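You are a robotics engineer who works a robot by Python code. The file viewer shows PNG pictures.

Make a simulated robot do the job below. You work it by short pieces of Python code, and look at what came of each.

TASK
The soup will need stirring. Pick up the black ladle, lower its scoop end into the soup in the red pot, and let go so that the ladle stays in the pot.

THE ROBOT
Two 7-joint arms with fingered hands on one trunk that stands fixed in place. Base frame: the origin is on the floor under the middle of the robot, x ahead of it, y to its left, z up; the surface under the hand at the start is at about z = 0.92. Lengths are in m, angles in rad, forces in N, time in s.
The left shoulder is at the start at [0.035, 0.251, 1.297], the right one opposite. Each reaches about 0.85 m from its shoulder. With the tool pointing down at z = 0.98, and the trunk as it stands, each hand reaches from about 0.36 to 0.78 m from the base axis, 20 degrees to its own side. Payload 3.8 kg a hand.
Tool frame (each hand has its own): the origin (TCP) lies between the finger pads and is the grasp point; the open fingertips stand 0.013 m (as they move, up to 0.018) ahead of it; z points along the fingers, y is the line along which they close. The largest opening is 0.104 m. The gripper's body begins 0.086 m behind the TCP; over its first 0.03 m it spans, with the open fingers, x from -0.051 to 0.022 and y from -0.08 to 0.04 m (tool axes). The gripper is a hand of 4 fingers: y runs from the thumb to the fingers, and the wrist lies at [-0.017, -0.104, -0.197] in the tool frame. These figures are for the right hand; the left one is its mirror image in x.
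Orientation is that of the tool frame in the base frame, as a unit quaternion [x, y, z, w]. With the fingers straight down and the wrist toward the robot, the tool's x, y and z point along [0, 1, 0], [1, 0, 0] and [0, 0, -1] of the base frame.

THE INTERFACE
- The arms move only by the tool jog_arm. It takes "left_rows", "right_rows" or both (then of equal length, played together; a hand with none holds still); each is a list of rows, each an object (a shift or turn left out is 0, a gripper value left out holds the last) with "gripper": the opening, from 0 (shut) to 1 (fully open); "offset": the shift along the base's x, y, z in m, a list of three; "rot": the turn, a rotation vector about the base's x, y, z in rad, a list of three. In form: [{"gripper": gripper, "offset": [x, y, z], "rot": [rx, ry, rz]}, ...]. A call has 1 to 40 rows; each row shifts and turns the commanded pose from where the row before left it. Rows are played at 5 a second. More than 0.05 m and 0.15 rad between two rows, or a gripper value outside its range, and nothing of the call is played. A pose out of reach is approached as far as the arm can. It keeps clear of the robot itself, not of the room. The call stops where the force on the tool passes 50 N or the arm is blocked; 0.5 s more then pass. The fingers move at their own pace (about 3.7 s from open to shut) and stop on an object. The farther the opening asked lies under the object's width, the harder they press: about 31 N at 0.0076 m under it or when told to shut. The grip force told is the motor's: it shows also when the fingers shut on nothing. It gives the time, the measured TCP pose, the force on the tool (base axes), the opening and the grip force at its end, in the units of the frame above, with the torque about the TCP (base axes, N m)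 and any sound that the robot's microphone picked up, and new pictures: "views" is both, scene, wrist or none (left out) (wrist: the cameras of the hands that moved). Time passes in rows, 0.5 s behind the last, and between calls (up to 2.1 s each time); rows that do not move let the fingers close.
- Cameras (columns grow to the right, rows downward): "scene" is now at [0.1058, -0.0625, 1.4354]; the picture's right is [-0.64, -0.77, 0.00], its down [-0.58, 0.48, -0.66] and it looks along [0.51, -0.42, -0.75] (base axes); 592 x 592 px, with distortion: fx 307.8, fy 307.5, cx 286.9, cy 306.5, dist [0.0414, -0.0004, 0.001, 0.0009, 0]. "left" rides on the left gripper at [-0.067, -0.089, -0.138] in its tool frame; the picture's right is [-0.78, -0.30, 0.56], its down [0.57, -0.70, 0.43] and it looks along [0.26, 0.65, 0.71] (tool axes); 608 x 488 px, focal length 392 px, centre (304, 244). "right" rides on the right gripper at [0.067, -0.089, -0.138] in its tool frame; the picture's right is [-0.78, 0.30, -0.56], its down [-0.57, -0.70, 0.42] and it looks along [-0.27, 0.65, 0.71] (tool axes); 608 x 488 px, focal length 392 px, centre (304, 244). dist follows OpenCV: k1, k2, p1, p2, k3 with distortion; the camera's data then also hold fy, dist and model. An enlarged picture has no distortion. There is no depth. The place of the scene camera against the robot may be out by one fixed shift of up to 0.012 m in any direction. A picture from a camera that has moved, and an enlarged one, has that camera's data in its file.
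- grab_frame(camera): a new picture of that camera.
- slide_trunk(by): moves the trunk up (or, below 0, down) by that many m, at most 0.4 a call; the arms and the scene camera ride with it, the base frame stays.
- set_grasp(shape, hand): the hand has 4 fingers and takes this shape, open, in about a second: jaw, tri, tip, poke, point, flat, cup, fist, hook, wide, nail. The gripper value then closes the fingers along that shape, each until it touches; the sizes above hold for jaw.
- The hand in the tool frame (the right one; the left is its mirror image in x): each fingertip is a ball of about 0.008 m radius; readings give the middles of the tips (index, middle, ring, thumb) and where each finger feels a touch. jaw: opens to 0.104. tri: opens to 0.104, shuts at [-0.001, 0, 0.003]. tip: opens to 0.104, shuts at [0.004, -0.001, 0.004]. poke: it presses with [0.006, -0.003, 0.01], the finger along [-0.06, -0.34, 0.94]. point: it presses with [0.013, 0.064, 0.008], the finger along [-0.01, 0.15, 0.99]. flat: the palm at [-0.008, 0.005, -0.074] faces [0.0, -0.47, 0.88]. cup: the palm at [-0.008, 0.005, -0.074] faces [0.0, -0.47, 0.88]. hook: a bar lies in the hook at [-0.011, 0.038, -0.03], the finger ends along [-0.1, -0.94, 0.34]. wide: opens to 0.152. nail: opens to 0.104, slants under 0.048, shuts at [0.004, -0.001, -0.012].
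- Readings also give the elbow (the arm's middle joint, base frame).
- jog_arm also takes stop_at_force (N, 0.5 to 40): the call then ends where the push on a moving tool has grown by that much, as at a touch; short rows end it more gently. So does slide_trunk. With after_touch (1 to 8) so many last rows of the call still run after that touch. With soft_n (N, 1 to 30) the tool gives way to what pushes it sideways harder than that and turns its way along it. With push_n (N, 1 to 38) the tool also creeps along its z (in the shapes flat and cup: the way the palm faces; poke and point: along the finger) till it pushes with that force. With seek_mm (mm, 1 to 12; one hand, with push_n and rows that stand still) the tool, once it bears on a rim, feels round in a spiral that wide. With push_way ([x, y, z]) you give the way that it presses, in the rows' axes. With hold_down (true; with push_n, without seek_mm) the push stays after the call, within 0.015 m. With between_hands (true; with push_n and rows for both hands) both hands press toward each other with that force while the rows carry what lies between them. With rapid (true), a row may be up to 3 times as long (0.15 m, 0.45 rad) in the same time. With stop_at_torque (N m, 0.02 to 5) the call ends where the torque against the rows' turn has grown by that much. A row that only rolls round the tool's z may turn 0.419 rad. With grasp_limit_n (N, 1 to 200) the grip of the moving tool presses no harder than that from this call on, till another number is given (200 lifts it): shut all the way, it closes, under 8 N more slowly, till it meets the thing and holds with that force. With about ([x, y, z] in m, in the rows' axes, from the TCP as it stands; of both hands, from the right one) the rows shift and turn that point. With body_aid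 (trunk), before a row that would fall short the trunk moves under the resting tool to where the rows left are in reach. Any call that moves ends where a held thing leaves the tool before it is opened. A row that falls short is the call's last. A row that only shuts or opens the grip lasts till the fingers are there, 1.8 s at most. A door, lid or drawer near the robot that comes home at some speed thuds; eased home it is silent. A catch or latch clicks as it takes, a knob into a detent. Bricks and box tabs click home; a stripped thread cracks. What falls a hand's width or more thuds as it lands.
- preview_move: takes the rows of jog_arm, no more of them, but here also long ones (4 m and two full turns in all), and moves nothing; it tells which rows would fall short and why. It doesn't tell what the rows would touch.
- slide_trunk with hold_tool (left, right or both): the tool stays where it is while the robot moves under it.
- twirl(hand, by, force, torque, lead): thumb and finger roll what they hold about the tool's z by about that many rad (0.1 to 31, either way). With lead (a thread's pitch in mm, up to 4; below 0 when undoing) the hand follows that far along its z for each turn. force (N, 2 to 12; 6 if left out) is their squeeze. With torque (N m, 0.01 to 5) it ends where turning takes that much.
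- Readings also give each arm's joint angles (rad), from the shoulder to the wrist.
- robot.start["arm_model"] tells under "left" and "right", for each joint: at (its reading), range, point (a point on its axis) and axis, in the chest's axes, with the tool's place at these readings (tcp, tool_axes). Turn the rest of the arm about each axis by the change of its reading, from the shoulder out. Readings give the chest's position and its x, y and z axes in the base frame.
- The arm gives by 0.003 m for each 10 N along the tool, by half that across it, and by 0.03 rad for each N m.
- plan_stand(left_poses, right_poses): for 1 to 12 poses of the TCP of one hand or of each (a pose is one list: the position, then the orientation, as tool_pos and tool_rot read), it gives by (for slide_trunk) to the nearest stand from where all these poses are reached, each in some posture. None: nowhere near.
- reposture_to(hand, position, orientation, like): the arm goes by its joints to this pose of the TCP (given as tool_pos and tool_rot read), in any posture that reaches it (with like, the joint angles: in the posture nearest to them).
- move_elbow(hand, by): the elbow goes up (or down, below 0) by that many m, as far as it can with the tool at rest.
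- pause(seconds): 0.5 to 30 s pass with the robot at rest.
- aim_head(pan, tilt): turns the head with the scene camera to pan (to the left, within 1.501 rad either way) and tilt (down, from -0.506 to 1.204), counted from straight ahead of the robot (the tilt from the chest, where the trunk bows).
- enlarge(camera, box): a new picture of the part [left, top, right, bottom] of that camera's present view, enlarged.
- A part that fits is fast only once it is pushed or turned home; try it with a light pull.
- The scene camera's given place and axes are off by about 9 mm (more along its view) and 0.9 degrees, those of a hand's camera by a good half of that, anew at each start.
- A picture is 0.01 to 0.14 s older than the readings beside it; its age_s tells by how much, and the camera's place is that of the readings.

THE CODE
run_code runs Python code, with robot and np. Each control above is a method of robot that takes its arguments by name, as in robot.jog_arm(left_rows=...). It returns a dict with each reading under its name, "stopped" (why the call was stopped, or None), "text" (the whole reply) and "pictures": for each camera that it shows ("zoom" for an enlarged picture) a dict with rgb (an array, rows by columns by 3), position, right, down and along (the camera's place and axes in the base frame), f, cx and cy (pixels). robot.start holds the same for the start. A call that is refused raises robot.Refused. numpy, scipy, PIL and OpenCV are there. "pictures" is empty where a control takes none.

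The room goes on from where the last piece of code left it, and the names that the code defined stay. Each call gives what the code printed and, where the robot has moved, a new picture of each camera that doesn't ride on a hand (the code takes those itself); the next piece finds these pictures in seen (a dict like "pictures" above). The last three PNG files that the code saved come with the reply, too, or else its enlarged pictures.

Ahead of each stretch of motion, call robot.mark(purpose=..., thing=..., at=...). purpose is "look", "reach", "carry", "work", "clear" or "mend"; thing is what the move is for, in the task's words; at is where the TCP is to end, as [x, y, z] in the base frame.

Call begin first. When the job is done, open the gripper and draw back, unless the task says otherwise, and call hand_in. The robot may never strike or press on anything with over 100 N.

Request:
begin()

```text
The code runs in /workdir/runs/start0.
t: 0.0
left_tool_pos: [0.4299, -0.0406, 1.2696]
left_tool_rot: [0.707, 0.707, 0.0, -0.001]
left_wrist_force: [-0.6, -0.3, 0.6]
left_ft_torque: [0.03, 0.01, 0.05]
left_opening: 0.1037
left_grasp_force: 0.0
left_shape: jaw
left_fingertips: [[-0.0121, 0.0587, 0.0028], [0.0113, 0.0605, 0.0042], [0.0356, 0.0599, -0.0001], [-0.0001, -0.0596, 0.001]]
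left_joint angles: [1.974, 0.155, -1.395, 1.805, -1.819, 1.758, -1.541]
left_elbow: [0.3321, 0.2702, 1.4182]
right_tool_pos: [0.2955, -0.4008, 1.359]
right_tool_rot: [0.707, 0.707, -0.001, 0.0]
right_wrist_force: [0.5, -0.6, -0.6]
right_ft_torque: [-0.03, 0.01, 0.01]
right_opening: 0.1034
right_grasp_force: 0.0
right_shape: jaw
right_fingertips: [[0.0118, 0.0579, 0.0027], [-0.0106, 0.0601, 0.0041], [-0.0343, 0.0594, -0.0001], [-0.0003, -0.0596, 0.0014]]
right_joint angles: [1.583, 1.461, -0.45, 2.168, 1.773, -1.979, 0.705]
right_elbow: [0.0837, -0.5721, 1.3223]
trunk travel left (down, up): [-0.448, 0.308]
chest position: [0.0185, -0.0029, 1.2986]
chest axes: [[0.9991, 0.0003, -0.043], [-0.0002, 1.0, 0.0015], [0.043, -0.0015, 0.9991]]
head pan, tilt: [-0.693, 0.85]
at 0 s; pictures: scene
```

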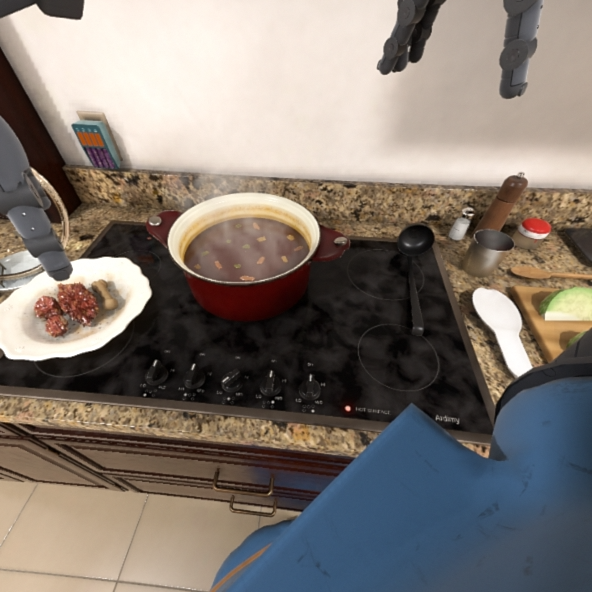

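```python
from PIL import Image
s=robot.start
print(s.keys())
print(s['arm_model'])
p=s['pictures']['scene']
print({k:v for k,v in p.items() if k!='rgb'})
def save(p,n): Image.fromarray(np.asarray(p['rgb']).astype('uint8')).save(n)
z=robot.enlarge(camera='scene',box=[340,205,490,355])
Z1=z['pictures']['zoom']; save(Z1,'z1.png')
print({k:v for k,v in Z1.items() if k!='rgb'})
R0=robot.grab_frame(camera='right')['pictures']['right']; save(R0,'r0.png')
L0=robot.grab_frame(camera='left')['pictures']['left']; save(L0,'l0.png')
print({k:v for k,v in R0.items() if k!='rgb'})
print({k:v for k,v in L0.items() if k!='rgb'})
```

```text
dict_keys(['stopped', 'text', 't', 'left_tool_pos', 'left_tool_rot', 'left_wrist_force', 'left_ft_torque', 'left_opening', 'left_grasp_force', 'left_shape', 'left_fingertips', 'left_joint angles', 'left_elbow', 'right_tool_pos', 'right_tool_rot', 'right_wrist_force', 'right_ft_torque', 'right_opening', 'right_grasp_force', 'right_shape', 'right_fingertips', 'right_joint angles', 'right_elbow', 'trunk travel left (down, up)', 'chest position', 'chest axes', 'head pan, tilt', 'pictures', 'arm_model'])
{'left': {'at': [1.97344, 0.15603, -1.39434, 1.8045, -1.81881, 1.75807, -1.54095], 'range': [[-1.15192, 2.96706], [-0.40143, 2.56563], [-2.56563, 2.56563], [0.03491, 2.51327], [-2.86234, 2.86234], [-2.00713, 2.00713], [-3.00197, 3.00197]], 'point': [[0.0169, 0.1836, 0.0005], [0.0169, 0.2526, 0.0004], [0.1047, 0.2677, 0.038], [0.3117, 0.2741, 0.1324], [0.3249, 0.1784, 0.1572], [0.2964, -0.0203, 0.1829], [0.3314, -0.0204, 0.1405]], 'axis': [[-0.0001, -1.0, 0.0015], [-0.394, 0.0014, 0.9191], [-0.9079, -0.1559, -0.389], [0.413, -0.1748, -0.8938], [0.1409, 0.9819, -0.127], [0.7709, -0.0283, 0.6363], [-0.6365, 0.0014, 0.7712]], 'slides': [False, False, False,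 False, False, False, False], 'tcp': [0.4095, -0.0374, -0.0088], 'tool_axes': [[-0.0004, 1.0, -0.0021], [0.999, 0.0004, 0.0442], [0.0442, -0.002, -0.999]]}, 'right': {'at': [1.58249, 1.46171, -0.45012, 2.16718, 1.77343, -1.9792, 0.70529], 'range': [[-1.15192, 2.96706], [-0.40143, 2.56563], [-2.56563, 2.56563], [0.03491, 2.51327], [-2.86234, 2.86234], [-2.00713, 2.00713], [-3.00197, 3.00197]], 'point': [[0.0169, -0.1797, 0.001], [0.0169, -0.2487, 0.0011], [0.0274, -0.3449, 0.0014], [0.0644, -0.5678, 0.0289], [0.1013, -0.5343, 0.1153], [0.1592, -0.4131, 0.2667], [0.1942, -0.4133, 0.2243]], 'axis': [[-0.0001, -1.0, 0.0015], [0.0141, -0.0015, -0.9999], [0.1088, -0.9941, 0.003], [-0.9011, -0.0973, 0.4225], [0.2862, 0.5986, 0.7482], [0.5005, -0.7592, 0.416], [0.6362, -0.0033, -0.7715]], 'slides': [False, False, False, False, False, False, False], 'tcp': [0.2721, -0.3972, 0.0748], 'tool_axes': [[-0.0005, 1.0, -0.0047], [0.999, 0.0007, 0.0438], [0.0438, -0.0047, -0.999]]}}
{'position': array([ 0.1058, -0.0625,  1.4354]), 'right': array([-6.384e-01, -7.697e-01,  4.000e-04]), 'down': array([-0.5797,  0.4805, -0.658 ]), 'along': array([ 0.5063, -0.4203, -0.753 ]), 'f': 307.8, 'cx': 286.9, 'cy': 306.5, 'fy': 307.5, 'dist': array([ 0.0414, -0.0004,  0.001 ,  0.0009,  0.    ]), 'model': 'radial', 'age_s': 0.025}
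{'position': array([ 0.1058, -0.0625,  1.4354]), 'right': array([-6.384e-01, -7.697e-01,  4.000e-04]), 'down': array([-0.5797,  0.4805, -0.658 ]), 'along': array([ 0.5063, -0.4203, -0.753 ]), 'f': 1218.8, 'cx': -203.1, 'cy': 400.2, 'age_s': 0.025}
{'position': array([ 0.2078, -0.3337,  1.4973]), 'right': array([ 0.2974, -0.7745,  0.5583]), 'down': array([-0.7018, -0.5738, -0.4222]), 'along': array([ 0.6473, -0.2662, -0.7142]), 'f': 391.8, 'cx': 304.0, 'cy': 244.0, 'age_s': 0.048}
{'position': array([ 0.3406, -0.108 ,  1.4062]), 'right': array([-0.2955, -0.7764, -0.5567]), 'down': array([-0.7022,  0.5716, -0.4245]), 'along': array([ 0.6477,  0.2655, -0.7141]), 'f': 391.8, 'cx': 304.0, 'cy': 244.0, 'age_s': 0.045}
at 0 s; pictures: z1.png, r0.png, l0.png
```

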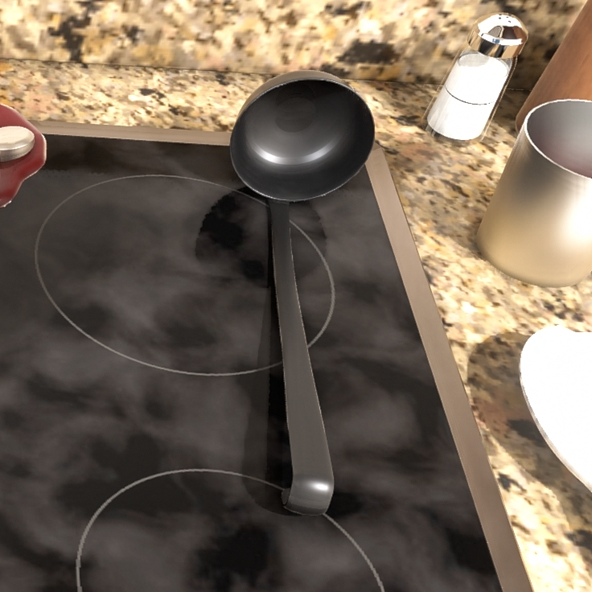

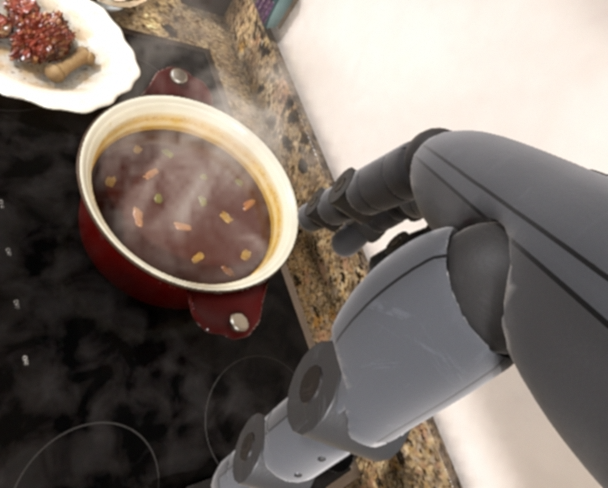

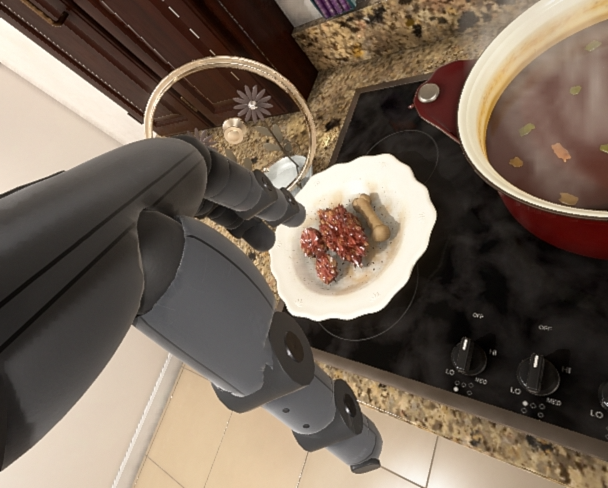

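```python
import cv2
from scipy.spatial.transform import Rotation as Rot
np.set_printoptions(precision=4,suppress=True)
S0=robot.grab_frame(camera='scene')['pictures']['scene']
def ray(p,u,v):
    fy=p.get('fy',p['f'])
    if 'dist' in p:
        K=np.array([[p['f'],0,p['cx']],[0,fy,p['cy']],[0,0,1]])
        x,y=cv2.undistortPoints(np.array([[[u,v]]],float),K,np.array(p['dist']))[0,0]
    else: x,y=(u-p['cx'])/p['f'],(v-p['cy'])/fy
    d=x*np.array(p['right'])+y*np.array(p['down'])+np.array(p['along'])
    return np.array(p['position']),d/np.linalg.norm(d)
def onz(p,u,v,z):
    o,d=ray(p,u,v); return o+d*(z-o[2])/d[2]
def proj(p,X):
    X=np.atleast_2d(X)-np.array(p['position'])
    c=np.stack([X@p['right'],X@p['down'],X@p['along']],1)
    fy=p.get('fy',p['f'])
    K=np.array([[p['f'],0,p['cx']],[0,fy,p['cy']],[0,0,1]])
    uv,_=cv2.projectPoints(c,np.zeros(3),np.zeros(3),K,np.array(p.get('dist',np.zeros(5)),float))
    return uv[:,0]
def tri(*obs):
    A=np.zeros((3,3));b=np.zeros(3);rs=[]
    for p,u,v in obs:
        o,d=ray(p,u,v);M=np.eye(3)-np.outer(d,d);A+=M;b+=M@o;rs.append((o,M))
    X=np.linalg.solve(A,b)
    return X,[round(float(np.linalg.norm(M@(X-o))),4) for o,M in rs]
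Z2=robot.enlarge(camera='scene',box=[135,140,365,370])['pictures']['zoom']; save(Z2,'z2.png')
Z3=robot.enlarge(camera='right',box=[20,50,380,350])['pictures']['zoom']; save(Z3,'z3.png')
Z4=robot.enlarge(camera='left',box=[380,0,608,280])['pictures']['zoom']; save(Z4,'z4.png')
print(tri((S0,155,220),(R0,179,75),(L0,428,92)))
print(tri((S0,341,241),(R0,239,321)))
```

```text
(array([ 0.7092, -0.2019,  1.0772]), [0.0088, 0.0038, 0.0051])
(array([ 0.423 , -0.4561,  1.0682]), [0.0063, 0.0063])
at 0 s; pictures: z2.png, z3.png, z4.png
```

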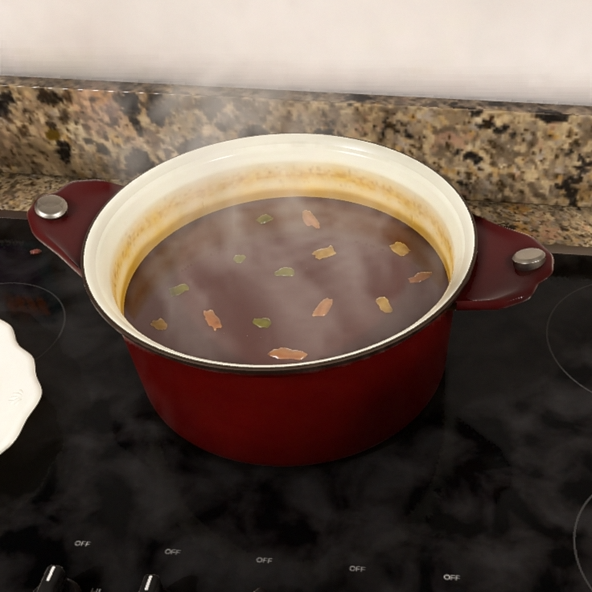

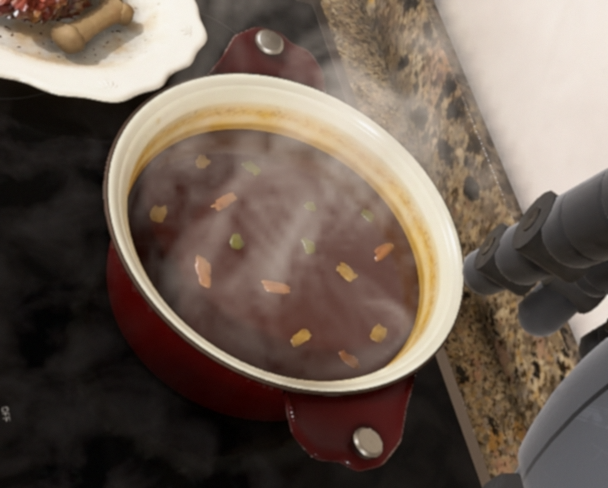

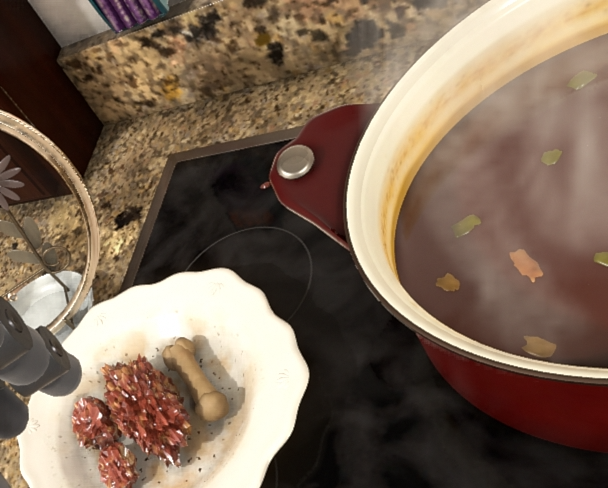

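```python
Z5=robot.enlarge(camera='scene',box=[380,215,450,285])['pictures']['zoom']; save(Z5,'z5.png')
Z6=robot.enlarge(camera='scene',box=[380,275,450,345])['pictures']['zoom']; save(Z6,'z6.png')
Z7=robot.enlarge(camera='right',box=[0,190,372,488])['pictures']['zoom']; save(Z7,'z7.png')
def gam(p,n,g=0.55): Image.fromarray((255*(np.asarray(p['rgb'])/255.)**g).astype('uint8')).save(n)
gam(Z5,'z5.png');gam(Z6,'z6.png');gam(Z7,'z7.png')
```

```text
at 0 s; pictures: z5.png, z6.png, z7.png
```

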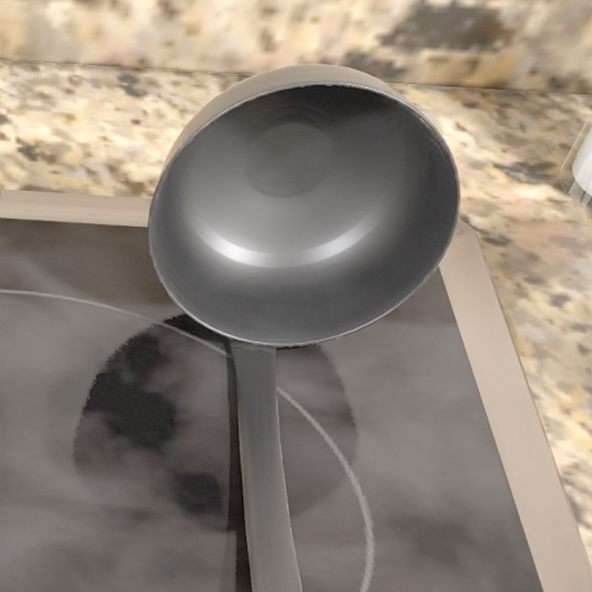

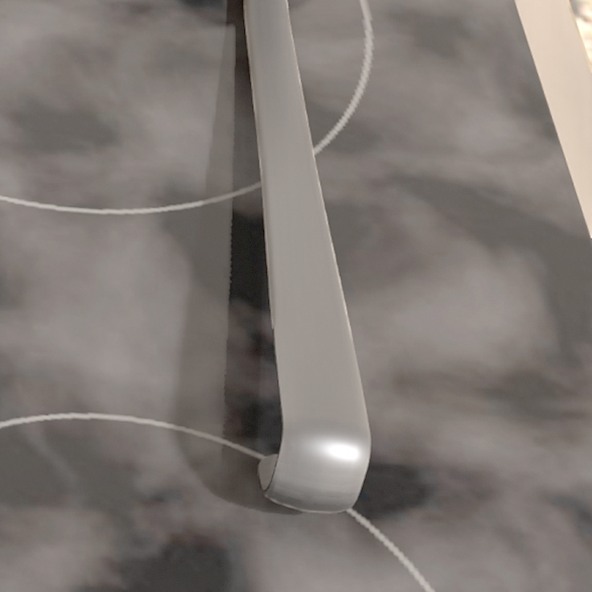

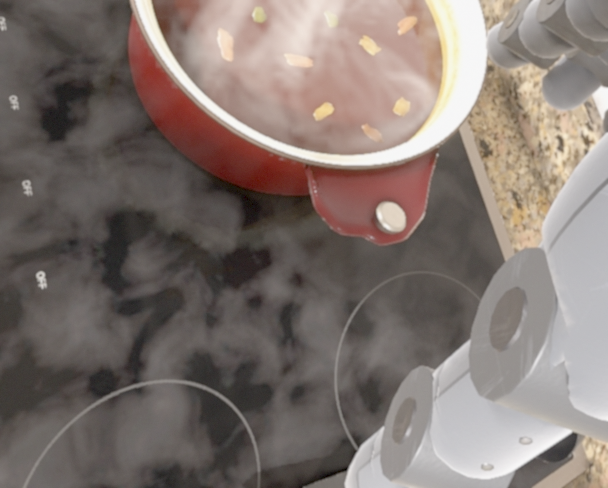

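```python
from scipy.optimize import least_squares
# observations: name -> list of (cam, picture,u,v)
OBS={
'rivL':[('s',Z2,50.5,205),('r',Z3,269.5,41),('l',Z4,295,160.5)],
'rivR':[('s',Z2,530,256),('r',Z3,369,442)],
'off1':[('s',Z2,82,544),('l',L0,478,315.5)],
'off2':[('s',Z2,172.5,552),('l',L0,545,327.5),('r',Z7,1.5,24)],
'off3':[('s',Z2,264,560),('r',Z7,14,102.5)],
'off4':[('s',Z2,357,569),('r',Z7,27,188)],
'off5':[('s',Z2,451.5,577.5),('r',Z7,41.5,280)],
'v1':[('s',Z2,159,324),('r',Z3,158,214),('l',Z4,448,283)],
'v2':[('s',Z2,212,320),('r',Z3,223,201),('l',Z4,526,264)],
'v3':[('s',Z2,180,289),('r',Z3,251,168),('l',Z4,466,225)],
'v4':[('s',Z2,239,258),('r',Z3,310,206),('l',Z4,552,157)],
'v5':[('s',Z2,264,218),('r',Z3,367,215),('l',Z4,582,79)],
'v6':[('s',Z2,262,322),('r',Z3,236,241)],
'v7':[('s',Z2,399,248),('r',Z3,378,333)],
'v8':[('s',Z2,384,304),('r',Z3,301,337)],
'v9':[('s',Z2,324,252),('r',Z3,346,271)],
'v10':[('s',Z2,311,219),('r',Z3,384,251)],
'v11':[('s',Z2,323,307),('r',Z3,276,287)],
'v12':[('s',Z2,420,277),('r',Z3,348,358)],
'v13':[('s',Z2,288,353),('r',Z3,203,271)],
}
OBS['v1']=[('s',Z2,159,324),('r',Z3,203,162),('l',Z4,448,283)]
OBS['v0']=[('r',Z3,158,214),('l',Z4,540,346)]
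for k,o in OBS.items(): print(k,tri(*[x[1:] for x in o]))
def corr(p,c):
    # c: 3 shift + 3 rot in the camera's own axes
    B=np.stack([p['right'],p['down'],p['along']],1)
    B2=B@Rot.from_rotvec(c[3:]).as_matrix()
    q=dict(p); q['position']=np.array(p['position'])+B@c[:3]; q['right'],q['down'],q['along']=B2.T
    return q
def BA(OBS,same=()):
    names=list(OBS)
    X0=np.array([tri(*[x[1:] for x in OBS[k]])[0] for k in names])
    sig={'s':[.005,.005,.007,.009,.009,.009],'r':[.003,.003,.004,.005,.005,.005],'l':[.003,.003,.004,.005,.005,.005]}
    def f(x):
        C={'s':x[:6],'r':x[6:12],'l':x[12:18]};X=x[18:].reshape(-1,3);r=[]
        for i,k in enumerate(names):
            for c,p,u,v in OBS[k]:
                r+=list((proj(corr(p,C[c]),X[i])[0]-[u,v])/p['f']/0.0013)
        for c in C: r+=list(C[c]/sig[c])
        for g in same:
            zz=np.array([X[names.index(k),2] for k in g]); r+=list((zz-zz.mean())/0.0007)
        return np.array(r)
    sol=least_squares(f,np.r_[np.zeros(18),X0.ravel()],x_scale=0.01)
    x=sol.x
    print('cost',sol.cost,'n',len(sol.fun))
    return {'s':x[:6],'r':x[6:12],'l':x[12:18]},dict(zip(names,x[18:].reshape(-1,3)))
C,P=BA(OBS,[[k for k in OBS if k.startswith('off')],[k for k in OBS if k.startswith('v')]])
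print(C)
for k in P: print(k,P[k])
```

```text
rivL (array([ 0.7089, -0.2018,  1.0772]), [0.0083, 0.0036, 0.0048])
rivR (array([ 0.4235, -0.4573,  1.0686]), [0.0055, 0.0055])
off1 (array([ 0.5321, -0.0959,  0.8938]), [0.0003, 0.0003])
off2 (array([ 0.4608, -0.1404,  0.933 ]), [0.0074, 0.0109, 0.0075])
off3 (array([ 0.4026, -0.1868,  0.9413]), [0.0037, 0.0037])
off4 (array([ 0.3552, -0.2348,  0.9383]), [0.0035, 0.0035])
off5 (array([ 0.3076, -0.2833,  0.9357]), [0.0033, 0.0033])
v1 (array([ 0.6009, -0.2237,  1.0133]), [0.0085, 0.0041, 0.0069])
v2 (array([ 0.5797, -0.2588,  1.0127]), [0.0094, 0.0048, 0.0085])
v3 (array([ 0.6275, -0.2566,  1.015 ]), [0.0097, 0.0042, 0.0077])
v4 (array([ 0.6355, -0.3187,  1.0116]), [0.0098, 0.0041, 0.0074])
v5 (array([ 0.6726, -0.3684,  1.011 ]), [0.0105, 0.0041, 0.0079])
v6 (array([ 0.5408, -0.287 ,  1.0194]), [0.0052, 0.0052])
v7 (array([ 0.5479, -0.4337,  1.0174]), [0.0054, 0.0054])
v8 (array([ 0.4996, -0.3772,  1.0158]), [0.0053, 0.0053])
v9 (array([ 0.5828, -0.3784,  1.0199]), [0.0058, 0.0058])
v10 (array([ 0.6309, -0.399 ,  1.0198]), [0.0064, 0.0064])
v11 (array([ 0.5265, -0.336 ,  1.0173]), [0.0051, 0.0051])
v12 (array([ 0.5065, -0.4211,  1.0175]), [0.006, 0.006])
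v13 (array([ 0.4985, -0.2827,  1.019 ]), [0.0049, 0.0049])
v0 (array([ 0.5308, -0.2267,  1.02  ]), [0.0056, 0.0056])
cost 19.051378710034175 n 135
{'s': array([-0.003 , -0.002 ,  0.0043,  0.0027, -0.0089, -0.0135]), 'r': array([ 0.0027,  0.0012,  0.01  , -0.0026,  0.0068, -0.0028]), 'l': array([-0.0034,  0.0046, -0.008 ,  0.0013, -0.002 ,  0.0087])}
rivL [ 0.7361 -0.204   1.0569]
rivR [ 0.44   -0.4673  1.0558]
off1 [ 0.5181 -0.0906  0.9175]
off2 [ 0.469  -0.141   0.9175]
off3 [ 0.4197 -0.1907  0.9176]
off4 [ 0.3698 -0.2407  0.9175]
off5 [ 0.3202 -0.2908  0.9175]
v1 [ 0.6158 -0.2265  0.9973]
v2 [ 0.5931 -0.263   0.9978]
v3 [ 0.6448 -0.2607  0.9977]
v4 [ 0.6499 -0.3242  0.9977]
v5 [ 0.6878 -0.3749  0.9978]
v6 [ 0.5648 -0.2932  0.9978]
v7 [ 0.5719 -0.4451  0.9977]
v8 [ 0.5202 -0.3862  0.9977]
v9 [ 0.6101 -0.3882  0.9978]
v10 [ 0.6607 -0.4095  0.9976]
v11 [ 0.5488 -0.3439  0.9977]
v12 [ 0.5289 -0.4322  0.9979]
v13 [ 0.5203 -0.2889  0.9979]
v0 [ 0.5422 -0.2325  0.9978]
at 0 s; pictures: none, as the robot has not moved
```

```python
def cs(p): return corr(p,C['s'])
def cr(p): return corr(p,C['r'])
def cl(p): return corr(p,C['l'])
for z in (0.92,0.93,0.945):
    print(z,'neck',onz(cs(Z5),254,347,z),'hook top',onz(cs(Z6),326,450,z),'hook end',onz(cs(Z6),308,510,z), 'hooktip left',onz(cs(Z6),259,460,z))
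rimZ2=[(82,262),(90,222),(122,186),(180,153),(240,138),(300,133),(360,140),(420,162),(462,196),(478,235),(472,275),(450,305),(400,338),(340,359),(270,368),(200,361),(140,340),(98,303)]
rimZ3=[(105,190),(113,145),(145,102),(200,78),(250,74),(310,87),(370,121),(420,168),(453,222),(464,275),(452,330),(415,372),(370,390),(320,393),(260,378),(200,343),(150,295),(115,240)]
def fitc(Q):
    A=np.c_[2*Q[:,:2],np.ones(len(Q))];b=(Q[:,:2]**2).sum(1);s=np.linalg.lstsq(A,b,rcond=None)[0]
    r=np.sqrt(s[2]+s[0]**2+s[1]**2);return s[:2],round(r,4),round(np.std(np.linalg.norm(Q[:,:2]-s[:2],axis=1)),4)
for z in (1.04,1.05,1.06,1.07):
    print(z,fitc(np.array([onz(cs(Z2),u,v,z) for u,v in rimZ2])),fitc(np.array([onz(cr(Z3),u,v,z) for u,v in rimZ3])))
for n,(u,v),z in [('cooktop back right',(437,241),.925),('front right',(503,443),.925),('back left',(111,221),.925),('cup base',(480,267),.92),('salt',(455,236),.92),('pepper',(487,238),.92),('spoonrest',(498,310),.93),('splash bottom',(400,222),.92),('splash bottom',(130,207),.92),('counter front',(200,440),.92),('counter front',(20,422),.92)]:
    print(n,onz(cs(S0),u,v,z))
```

```text
0.92 neck [ 0.3998 -0.7017  0.92  ] hook top [ 0.2446 -0.5219  0.92  ] hook end [ 0.2363 -0.5031  0.92  ] hooktip left [ 0.2531 -0.5064  0.92  ]
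0.93 neck [ 0.3942 -0.6893  0.93  ] hook top [ 0.242 -0.513  0.93 ] hook end [ 0.2339 -0.4945  0.93  ] hooktip left [ 0.2503 -0.4978  0.93  ]
0.945 neck [ 0.3857 -0.6706  0.945 ] hook top [ 0.2381 -0.4996  0.945 ] hook end [ 0.2302 -0.4817  0.945 ] hooktip left [ 0.2462 -0.4848  0.945 ]
1.04 (array([ 0.6062, -0.3462]), np.float64(0.1629), np.float64(0.0013)) (array([ 0.6003, -0.3358]), np.float64(0.1613), np.float64(0.0014))
1.05 (array([ 0.5936, -0.339 ]), np.float64(0.1587), np.float64(0.0012)) (array([ 0.5917, -0.3359]), np.float64(0.1577), np.float64(0.0014))
1.06 (array([ 0.581 , -0.3318]), np.float64(0.1546), np.float64(0.0012)) (array([ 0.5831, -0.336 ]), np.float64(0.1542), np.float64(0.0013))
1.07 (array([ 0.5685, -0.3246]), np.float64(0.1504), np.float64(0.0012)) (array([ 0.5746, -0.336 ]), np.float64(0.1506), np.float64(0.0013))
cooktop back right [ 0.3905 -0.803   0.925 ]
front right [ 0.0293 -0.429   0.925 ]
back left [ 1.025  -0.1553  0.925 ]
cup base [ 0.2668 -0.799   0.92  ]
salt [ 0.3758 -0.867   0.92  ]
pepper [ 0.3173 -0.9237  0.92  ]
spoonrest [ 0.1686 -0.6843  0.93  ]
splash bottom [ 0.5122 -0.807   0.92  ]
splash bottom [ 1.0747 -0.226   0.92  ]
counter front [ 0.3276 -0.0607  0.92  ]
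counter front [0.5385 0.1492 0.92  ]
at 0 s; pictures: none, as the robot has not moved
```

```python
up=np.array([0,0,1.])
def unit(v): v=np.array(v,float); return v/np.linalg.norm(v)
def toolR(h,th):
    h=unit([h[0],h[1],0]); x=-h*np.cos(th)+up*np.sin(th); z=-up*np.cos(th)-h*np.sin(th)
    return Rot.from_matrix(np.stack([x,np.cross(z,x),z],1))
h=unit([0.397-0.238,-0.695+0.4996,0]);print(h)
cur=robot.start
def pose(r): return np.array(r['right_tool_pos']),Rot.from_quat(r['right_tool_rot'])
def torows(p0,Ra,poses):
    rows=[]
    for q in poses:
        p1,Rb=q[0],q[1]
        row={'offset':[float(a) for a in np.array(p1)-p0],'rot':[float(a) for a in (Rb*Ra.inv()).as_rotvec()]}
        if len(q)>2 and q[2] is not None: row['gripper']=float(q[2])
        rows.append(row);p0,Ra=np.array(p1),Rb
    return rows
G=np.array([0.397,-0.695,0.943])-0.2*h
pc=np.array([0.588,-0.336,0])
PL=pc-0.195*h+up*1.105
ps=[(G+up*0.12,toolR(h,0.09)),(G,toolR(h,0.09)),(G+up*0.2,toolR(h,0.2)),(PL+up*0.14,toolR(h,0.6)),(PL,toolR(h,0.8))]
print(G,PL)
r=robot.preview_move(right_rows=torows(*pose(cur),ps));print(r['text'])
print(r.keys())
r=robot.plan_stand(right_poses=[list(map(float,np.r_[a,b.as_quat()])) for a,b in ps]);print(r['text'])
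```

```text
[ 0.6312 -0.7757  0.    ]
[ 0.2708 -0.5399  0.943 ] [ 0.4649 -0.1847  1.105 ]
every row is in reach
right fingertips at the last pose, as now bent (base frame): [[0.504, -0.138, 1.112], [0.514, -0.15, 1.094], [0.526, -0.166, 1.08], [0.418, -0.221, 1.104]]
dict_keys(['stopped', 'text', 'every row is in reach', 'right fingertips at the last pose, as now bent (base frame)', 'pictures'])
by: 0.0
at 0 s; pictures: scene
```

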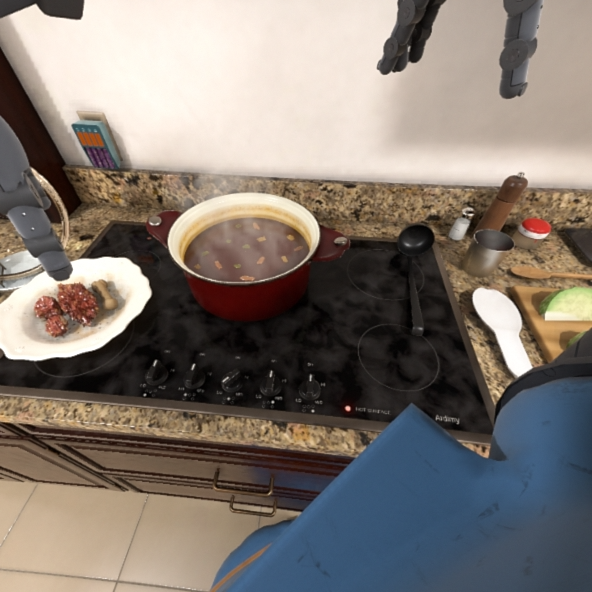

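```python
p0,Ra=pose(cur)
camT={k:Ra.inv().apply(np.array(R0[k])-(p0 if k=='position' else 0)) for k in ('position','right','down','along')}
def camat(p,R):
    q=dict(R0)
    for k in camT: q[k]=R.apply(camT[k])+(p if k=='position' else 0)
    return q
pts=np.array([G-0.06*h,G,G+0.1*h-up*0.01,G+0.2*h-up*0.02,G+0.23*h+up*0.06])
im=np.asarray(R0['rgb']).astype('uint8').copy()
for dz,col in ((0.2,(255,0,0)),(0.12,(0,255,0)),(0.06,(0,128,255)),(0,(255,255,0))):
    uv=proj(camat(G+up*dz,toolR(h,0.09)),pts);print(dz,uv.round().tolist())
    cv2.polylines(im,[uv.astype('int32')],False,col,1)
    for a in uv: cv2.circle(im,tuple(int(x) for x in a),3,col,-1)
Image.fromarray(im).save('pl.png')
```

```text
0.2 [[119.0, 369.0], [186.0, 403.0], [283.0, 456.0], [365.0, 501.0], [452.0, 517.0]]
0.12 [[136.0, 339.0], [218.0, 382.0], [331.0, 448.0], [425.0, 502.0], [543.0, 521.0]]
0.06 [[156.0, 305.0], [253.0, 359.0], [383.0, 439.0], [486.0, 503.0], [643.0, 526.0]]
0 [[186.0, 252.0], [306.0, 324.0], [457.0, 426.0], [571.0, 504.0], [794.0, 533.0]]
at 0 s; pictures: pl.png
```

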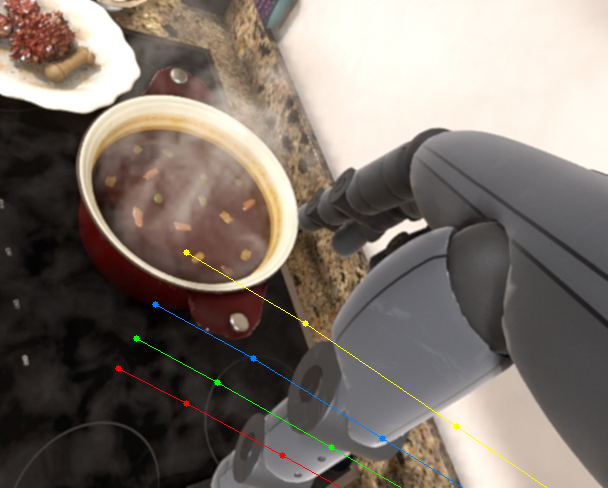

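```python
def ease(n,a=0.3):
    t=(np.arange(n)+0.5)/n; v=np.minimum(1,np.minimum(t,1-t)/a); return np.cumsum(v)/v.sum()
def line(p0,Ra,p1,Rb,n,g0=None,g1=None):
    rv=(Rb*Ra.inv()).as_rotvec()
    return [(p0+(p1-p0)*s,Rot.from_rotvec(rv*s)*Ra,None if g1 is None else g0+(g1-g0)*s) for s in ease(n)]
T1=G+up*0.10;R1t=toolR(h,0.09)
rows=torows(*pose(cur),line(*pose(cur),T1,R1t,14,1.0,0.8))
pv=robot.preview_move(right_rows=rows);print(pv['text'])
if 'every row is in reach' in pv['text']:
    robot.mark(purpose='reach',thing='black ladle',at=[float(a) for a in G])
    cur=robot.jog_arm(right_rows=rows,views='both');print(cur['text'])
    cmdp,cmdR=T1,R1t
    R1=robot.grab_frame(camera='right')['pictures']['right'];gam(R1,'r1.png',0.7)
```

```text
every row is in reach
right fingertips at the last pose, as now bent (base frame): [[0.309, -0.492, 1.041], [0.324, -0.509, 1.038], [0.338, -0.529, 1.04], [0.224, -0.577, 1.042]]
t: 4.0
left_tool_pos: [0.4297, -0.0406, 1.2693]
left_tool_rot: [0.707, 0.707, 0.0, -0.001]
left_wrist_force: [0.6, -0.7, 0.1]
left_ft_torque: [0.01, 0.0, -0.04]
left_opening: 0.1037
left_grasp_force: 0.0
left_shape: jaw
left_fingertips: [[-0.0121, 0.0587, 0.0028], [0.0113, 0.0605, 0.0042], [0.0356, 0.0599, -0.0001], [-0.0001, -0.0596, 0.001]]
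left_joint angles: [1.972, 0.157, -1.395, 1.805, -1.819, 1.758, -1.543]
left_elbow: [0.3358, 0.2716, 1.4163]
right_tool_pos: [0.2705, -0.5387, 1.0428]
right_tool_rot: [0.431, 0.901, 0.02, -0.042]
right_wrist_force: [0.1, 0.2, 0.6]
right_ft_torque: [-0.02, 0.0, -0.01]
right_opening: 0.0842
right_grasp_force: 0.1
right_shape: jaw
right_fingertips: [[0.0116, 0.0491, 0.0046], [-0.0117, 0.0488, 0.0043], [-0.0338, 0.05, -0.0003], [0.0, -0.051, 0.003]]
right_joint angles: [1.571, 2.009, -1.728, 1.85, 2.138, -1.051, -1.026]
right_elbow: [-0.0782, -0.5543, 1.2964]
right joints allow a turn about the tool's z of: [2.793, -2.443]
trunk travel left (down, up): [-0.448, 0.308]
chest position: [0.0169, -0.0018, 1.2965]
chest axes: [[0.9991, 0.0001, -0.0424], [0.0, 1.0, 0.0018], [0.0424, -0.0018, 0.9991]]
head pan, tilt: [-0.693, 0.85]
at 4 s; pictures: scene, r1.png
```

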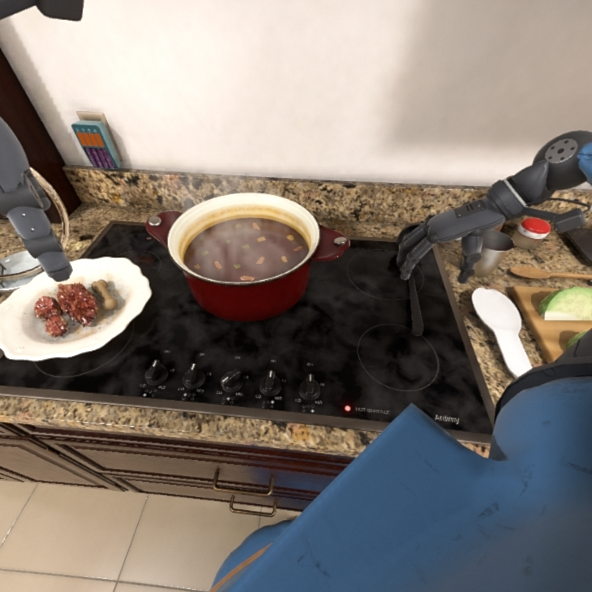

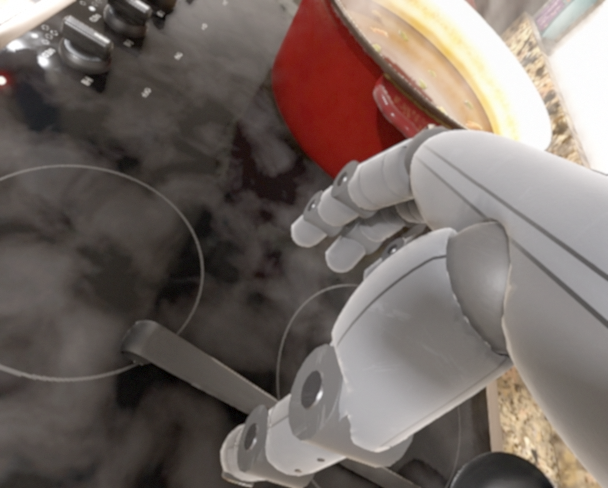

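```python
S1=robot.grab_frame(camera='scene')['pictures']['scene']
Z8=robot.enlarge(camera='right',box=[100,290,300,450])['pictures']['zoom']; gam(Z8,'z8.png')
Z9=robot.enlarge(camera='right',box=[0,0,250,200])['pictures']['zoom']; gam(Z9,'z9.png',0.7)
Z10=robot.enlarge(camera='scene',box=[360,205,500,345])['pictures']['zoom']; gam(Z10,'z10.png')
```

```text
at 4 s; pictures: z8.png, z9.png, z10.png
```

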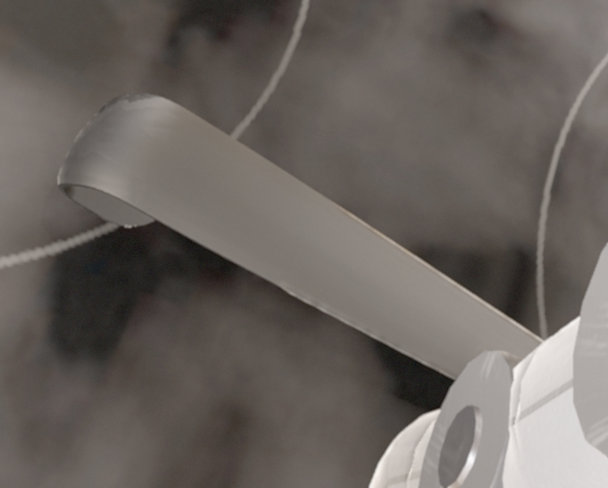

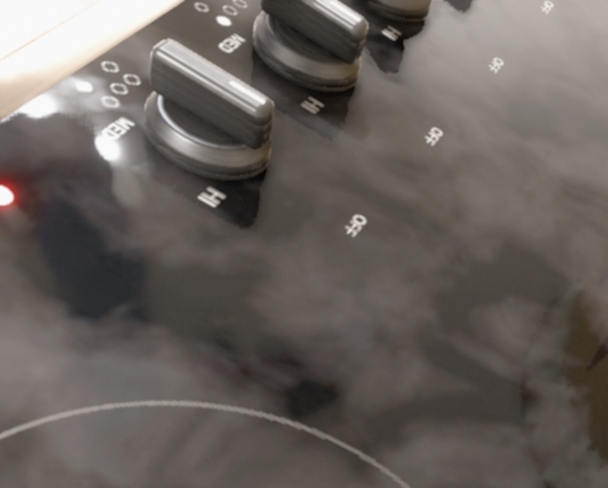

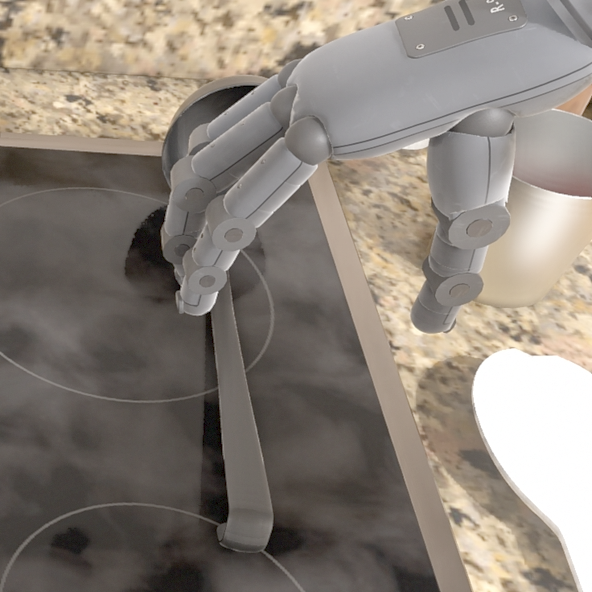

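```python
OBS['off5'].append(('r',Z9,356,225.5));OBS['off4'].append(('r',Z9,434,136));OBS['off3'].append(('r',Z9,497,65));OBS['off2'].append(('r',Z9,547.5,7))
C,P=BA(OBS,[[k for k in OBS if k.startswith('off')],[k for k in OBS if k.startswith('v')]])
print(C)
for k in ('rivL','rivR','off1','off5','v1'): print(k,P[k])
p1,Rb=pose(cur);tips=Rb.apply(np.array(cur['right_fingertips']))+p1
print('raw',proj(Z10,tips),proj(R1,tips));print('corr',proj(cs(Z10),tips),proj(cr(R1),tips))
def plane(p,a,b):
    o,d1=ray(p,*a);_,d2=ray(p,*b);n=unit(np.cross(d1,d2));return n,n@o
def edge(pl1,pl2,s):
    return np.linalg.solve(np.array([pl1[0],pl2[0],h]),[pl1[1],pl2[1],h@G+s])
def edges():
  for s in (-0.04,0,0.04):
    a=edge(plane(cs(Z6),(259,165),(281,410)),plane(cr(Z8),(200,118),(530,333)),s)
    b=edge(plane(cs(Z6),(315,155),(366,410)),plane(cr(Z8),(160,221),(450,378)),s)
    print(s,a,b,(a+b)/2,np.linalg.norm(a-b))
edges()
# burner ring checks
ringS=[(0,427),(80,414),(160,422),(240,448),(380,534),(425,580)]
ringR1=[(0,179),(68,165),(140,182),(188,225),(202,272),(190,318),(110,373),(55,379),(0,367)]
ringR0=[(25,486),(70,420),(120,389),(165,380),(220,394),(250,430),(259,470)]
for z in (0.915,0.92,0.925,0.93):
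    c,r_,e=fitc(np.array([onz(cr(R1),u,v,z) for u,v in ringR1]))
    print(z,c,r_,e,np.array([np.linalg.norm(onz(cs(Z6),u,v,z)[:2]-c)-r_ for u,v in ringS]),np.array([np.linalg.norm(onz(cr(Z7),u,v,z)[:2]-c)-r_ for u,v in ringR0]))
```

```text
cost 19.814004903028835 n 143
{'s': array([-0.002 , -0.0026,  0.0043,  0.0018, -0.007 , -0.013 ]), 'r': array([ 0.0033,  0.0018,  0.0095, -0.0049,  0.0047, -0.0021]), 'l': array([-0.0023,  0.005 , -0.0095,  0.0011,  0.0001,  0.01  ])}
rivL [ 0.7314 -0.2054  1.0586]
rivR [ 0.4369 -0.467   1.0578]
off1 [ 0.5144 -0.0923  0.9208]
off5 [ 0.3174 -0.2911  0.9208]
v1 [ 0.6116 -0.2276  0.9997]
raw [[171.496  289.0726]
 [169.2793 258.162 ]
 [166.4737 222.2894]
 [404.8101 301.203 ]] [[313.583  234.0851]
 [346.7201 259.1849]
 [382.414  276.9336]
 [263.5084 437.2337]]
corr [[191.5284 302.3006]
 [189.4503 270.934 ]
 [186.896  234.6019]
 [428.0062 317.5239]] [[305.6571 228.1684]
 [340.4401 254.6242]
 [377.7355 273.2806]
 [248.8169 443.3115]]
-0.04 [ 0.2512 -0.5042  0.9446] [ 0.2355 -0.517   0.9443] [ 0.2434 -0.5106  0.9445] 0.02021124181771248
0 [ 0.2755 -0.5361  0.9393] [ 0.2614 -0.5475  0.9392] [ 0.2684 -0.5418  0.9393] 0.018108650254249934
0.04 [ 0.2997 -0.5679  0.9341] [ 0.2873 -0.578   0.9341] [ 0.2935 -0.5729  0.9341] 0.016006719326027104
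0.915 [ 0.2291 -0.4337] 0.0767 0.0003 [0.003  0.0058 0.0068 0.0067 0.0069 0.0067] [-0.0049 -0.0036 -0.0033 -0.0029 -0.0003  0.0014  0.0026]
0.92 [ 0.228  -0.4359] 0.0752 0.0003 [0.0011 0.0026 0.0027 0.002  0.0018 0.0018] [-0.0013  0.0005  0.0004  0.0001  0.001   0.0012  0.0013]
0.925 [ 0.227  -0.4382] 0.0738 0.0003 [-0.0005 -0.0005 -0.0014 -0.0029 -0.0034 -0.0031] [ 0.0023  0.0044  0.0041  0.003   0.0023  0.001  -0.    ]
0.93 [ 0.226  -0.4405] 0.0723 0.0003 [-0.0015 -0.0031 -0.0052 -0.0075 -0.0085 -0.0078] [ 0.0059  0.0085  0.0079  0.0061  0.0039  0.001  -0.0011]
at 4 s; pictures: none, as the robot has not moved
```

```python
h=unit([0.0501,-0.0623,0]);yv=np.cross(up,h)
Gp=np.array([0.2621,-0.534,0.9405])+0.001*yv;GR=toolR(h,0.12)
rows=torows(cmdp,cmdR,line(cmdp,cmdR,Gp,GR,8,0.8,0.42))
robot.mark(purpose='reach',thing='black ladle',at=[float(a) for a in Gp])
cur=robot.jog_arm(right_rows=rows);cmdp,cmdR=Gp,GR
def show(r): print('\n'.join(l for l in r['text'].split('\n') if not l.startswith('left') and not l.startswith('chest') and not l.startswith('head') and not l.startswith('trunk')),'\nstopped:',r['stopped'])
show(cur)
R2=robot.grab_frame(camera='right')['pictures']['right'];gam(R2,'r2.png',0.7)
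Z11=robot.enlarge(camera='scene',box=[370,250,470,350])['pictures']['zoom']; gam(Z11,'z11.png')
```

```text
t: 6.1
right_tool_pos: [0.2639, -0.532, 0.9409]
right_tool_rot: [0.429, 0.901, 0.027, -0.052]
right_wrist_force: [-0.7, 0.6, 0.0]
right_ft_torque: [-0.05, 0.01, 0.05]
right_opening: 0.041
right_grasp_force: 0.1
right_shape: jaw
right_fingertips: [[0.0092, 0.0267, 0.0029], [-0.0114, 0.0292, 0.0036], [-0.0327, 0.0297, -0.0001], [0.0006, -0.0265, 0.0031]]
right_joint angles: [1.574, 1.904, -2.065, 1.751, 2.257, -0.801, -1.264]
right_elbow: [-0.0447, -0.5631, 1.2879]
right joints allow a turn about the tool's z of: [0.524, -2.443] 
stopped: None
at 6 s; pictures: scene, r2.png, z11.png
```

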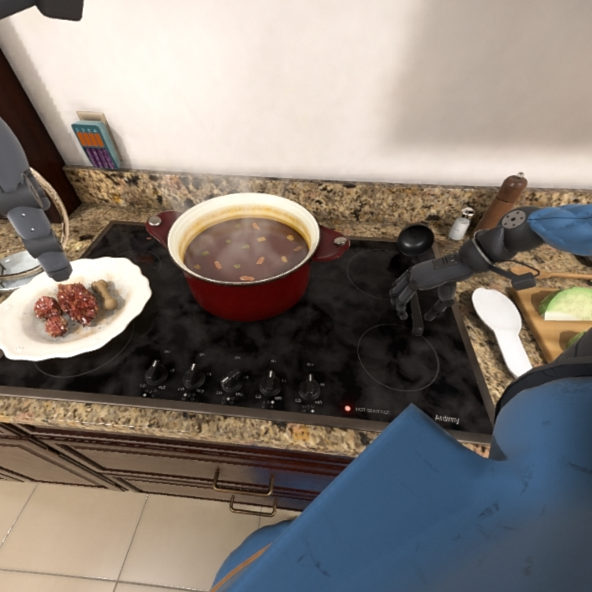

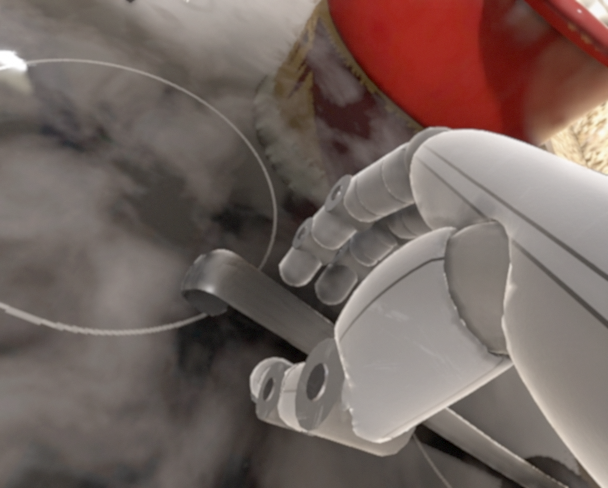

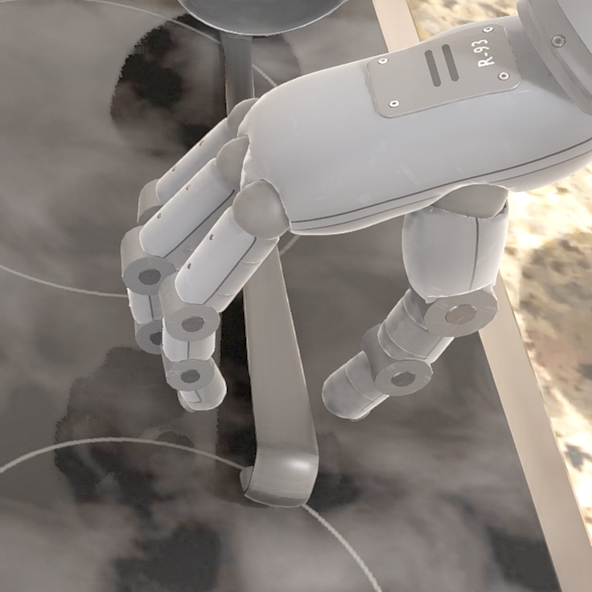

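```python
Z12=robot.enlarge(camera='right',box=[165,230,385,406])['pictures']['zoom']
p1,Rb=pose(cur);tips=Rb.apply(np.array(cur['right_fingertips']))+p1
E=np.array([[0.2512,-0.5042,0.9446],[0.2755,-0.5361,0.9393],[0.2997,-0.5679,0.9341],[0.2355,-0.517,0.9443],[0.2614,-0.5475,0.9392],[0.2873,-0.578,0.9341]])
def over(p,pc_,pts,n,g=0.6):
    im=(255*(np.asarray(p['rgb'])/255.)**g).astype('uint8').copy()
    for a in proj(pc_,pts): cv2.circle(im,tuple(int(round(x)) for x in a),2,(0,255,0),-1)
    Image.fromarray(im).save(n)
over(Z12,cr(Z12),np.r_[tips,E],'z12.png');over(Z11,cs(Z11),np.r_[tips,E],'z11.png')
print(Rb.inv().apply(E-p1))
# scoop rim circle fit (in the vertical plane of the handle)
rimpts=[(150,232),(160,180),(200,128),(260,95),(320,84),(380,94),(430,130),(458,185),(452,235),(420,282),(370,321),(310,343),(260,345),(210,328),(168,285)]
def fsc(x):
    c=Gp+h*x[0]+yv*x[1]; c=np.array([c[0],c[1],x[2]]); n=-h*np.cos(x[3])+up*np.sin(x[3]); r=[]
    for u,v in rimpts:
        o,d=ray(cs(Z5),u,v);X=o+d*((c-o)@n)/(d@n);r.append(np.linalg.norm(X-c)-x[4])
    r.append((x[1]+0.001)*0.5); r.append((x[2]-x[4]*np.cos(x[3])-0.925)*0.3)
    return r
so=least_squares(fsc,[0.22,0,0.97,0.3,0.045]);print(so.x,np.abs(so.fun).max())
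```

```text
[[ 0.0298  0.0077 -0.0002]
 [-0.0106  0.0064  0.0004]
 [-0.0509  0.0051  0.0009]
 [ 0.0297 -0.0126  0.    ]
 [-0.0106 -0.0117  0.0004]
 [-0.0509 -0.0108  0.0008]]
[ 0.2193 -0.0013  0.9664  0.1645  0.0417] 0.000985573253909508
at 6 s; pictures: z12.png, z11.png
```

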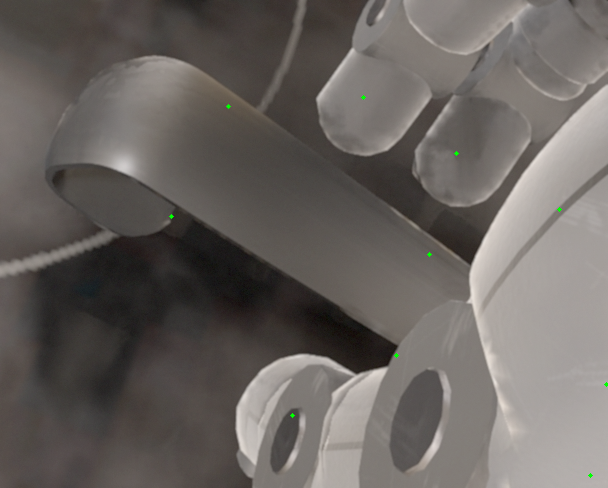

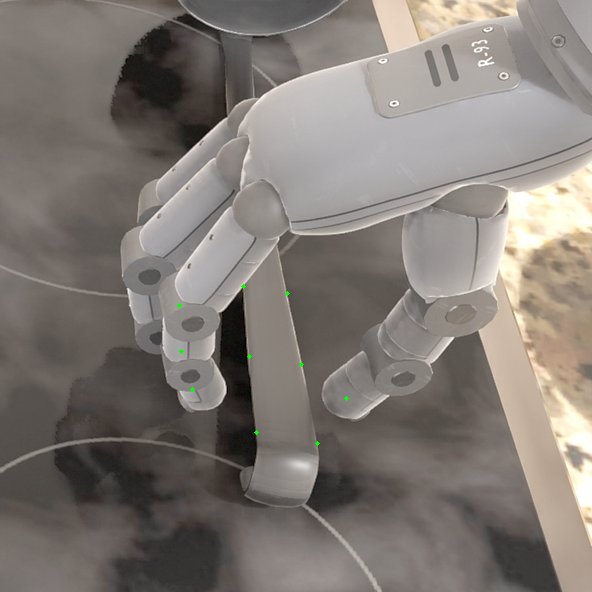

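```python
cmdp=cmdp+up*0.0025
robot.mark(purpose='reach',thing='black ladle',at=[float(a) for a in cmdp])
cur=robot.jog_arm(right_rows=[{'gripper':0.3,'offset':[0,0,0.0025]},{'gripper':0.0}])
show(cur)
R3=robot.grab_frame(camera='right')['pictures']['right'];gam(R3,'r3.png',0.7)
Z13=robot.enlarge(camera='scene',box=[350,215,485,350])['pictures']['zoom']; gam(Z13,'z13.png')
```

```text
t: 8.4
right_tool_pos: [0.2631, -0.5326, 0.9431]
right_tool_rot: [0.429, 0.902, 0.026, -0.051]
right_wrist_force: [0.0, 1.2, 0.2]
right_ft_torque: [-0.03, -0.07, 0.05]
right_opening: 0.0112
right_grasp_force: 30.9
right_shape: jaw
right_fingertips: [[0.0079, 0.012, 0.0041], [-0.0115, 0.0126, 0.0036], [-0.0301, 0.0121, 0.0], [-0.0008, -0.0158, 0.0026]]
right_touch: [[0.008, 0.0064, 0.003], [-0.0106, 0.0066, 0.0009], [-0.0298, 0.006, 0.0018], [-0.0009, -0.0103, 0.0024]]
right_joint angles: [1.573, 1.909, -2.054, 1.754, 2.251, -0.806, -1.257]
right_elbow: [-0.0481, -0.5619, 1.2881]
right joints allow a turn about the tool's z of: [0.524, -2.443] 
stopped: None
at 8 s; pictures: scene, r3.png, z13.png
```

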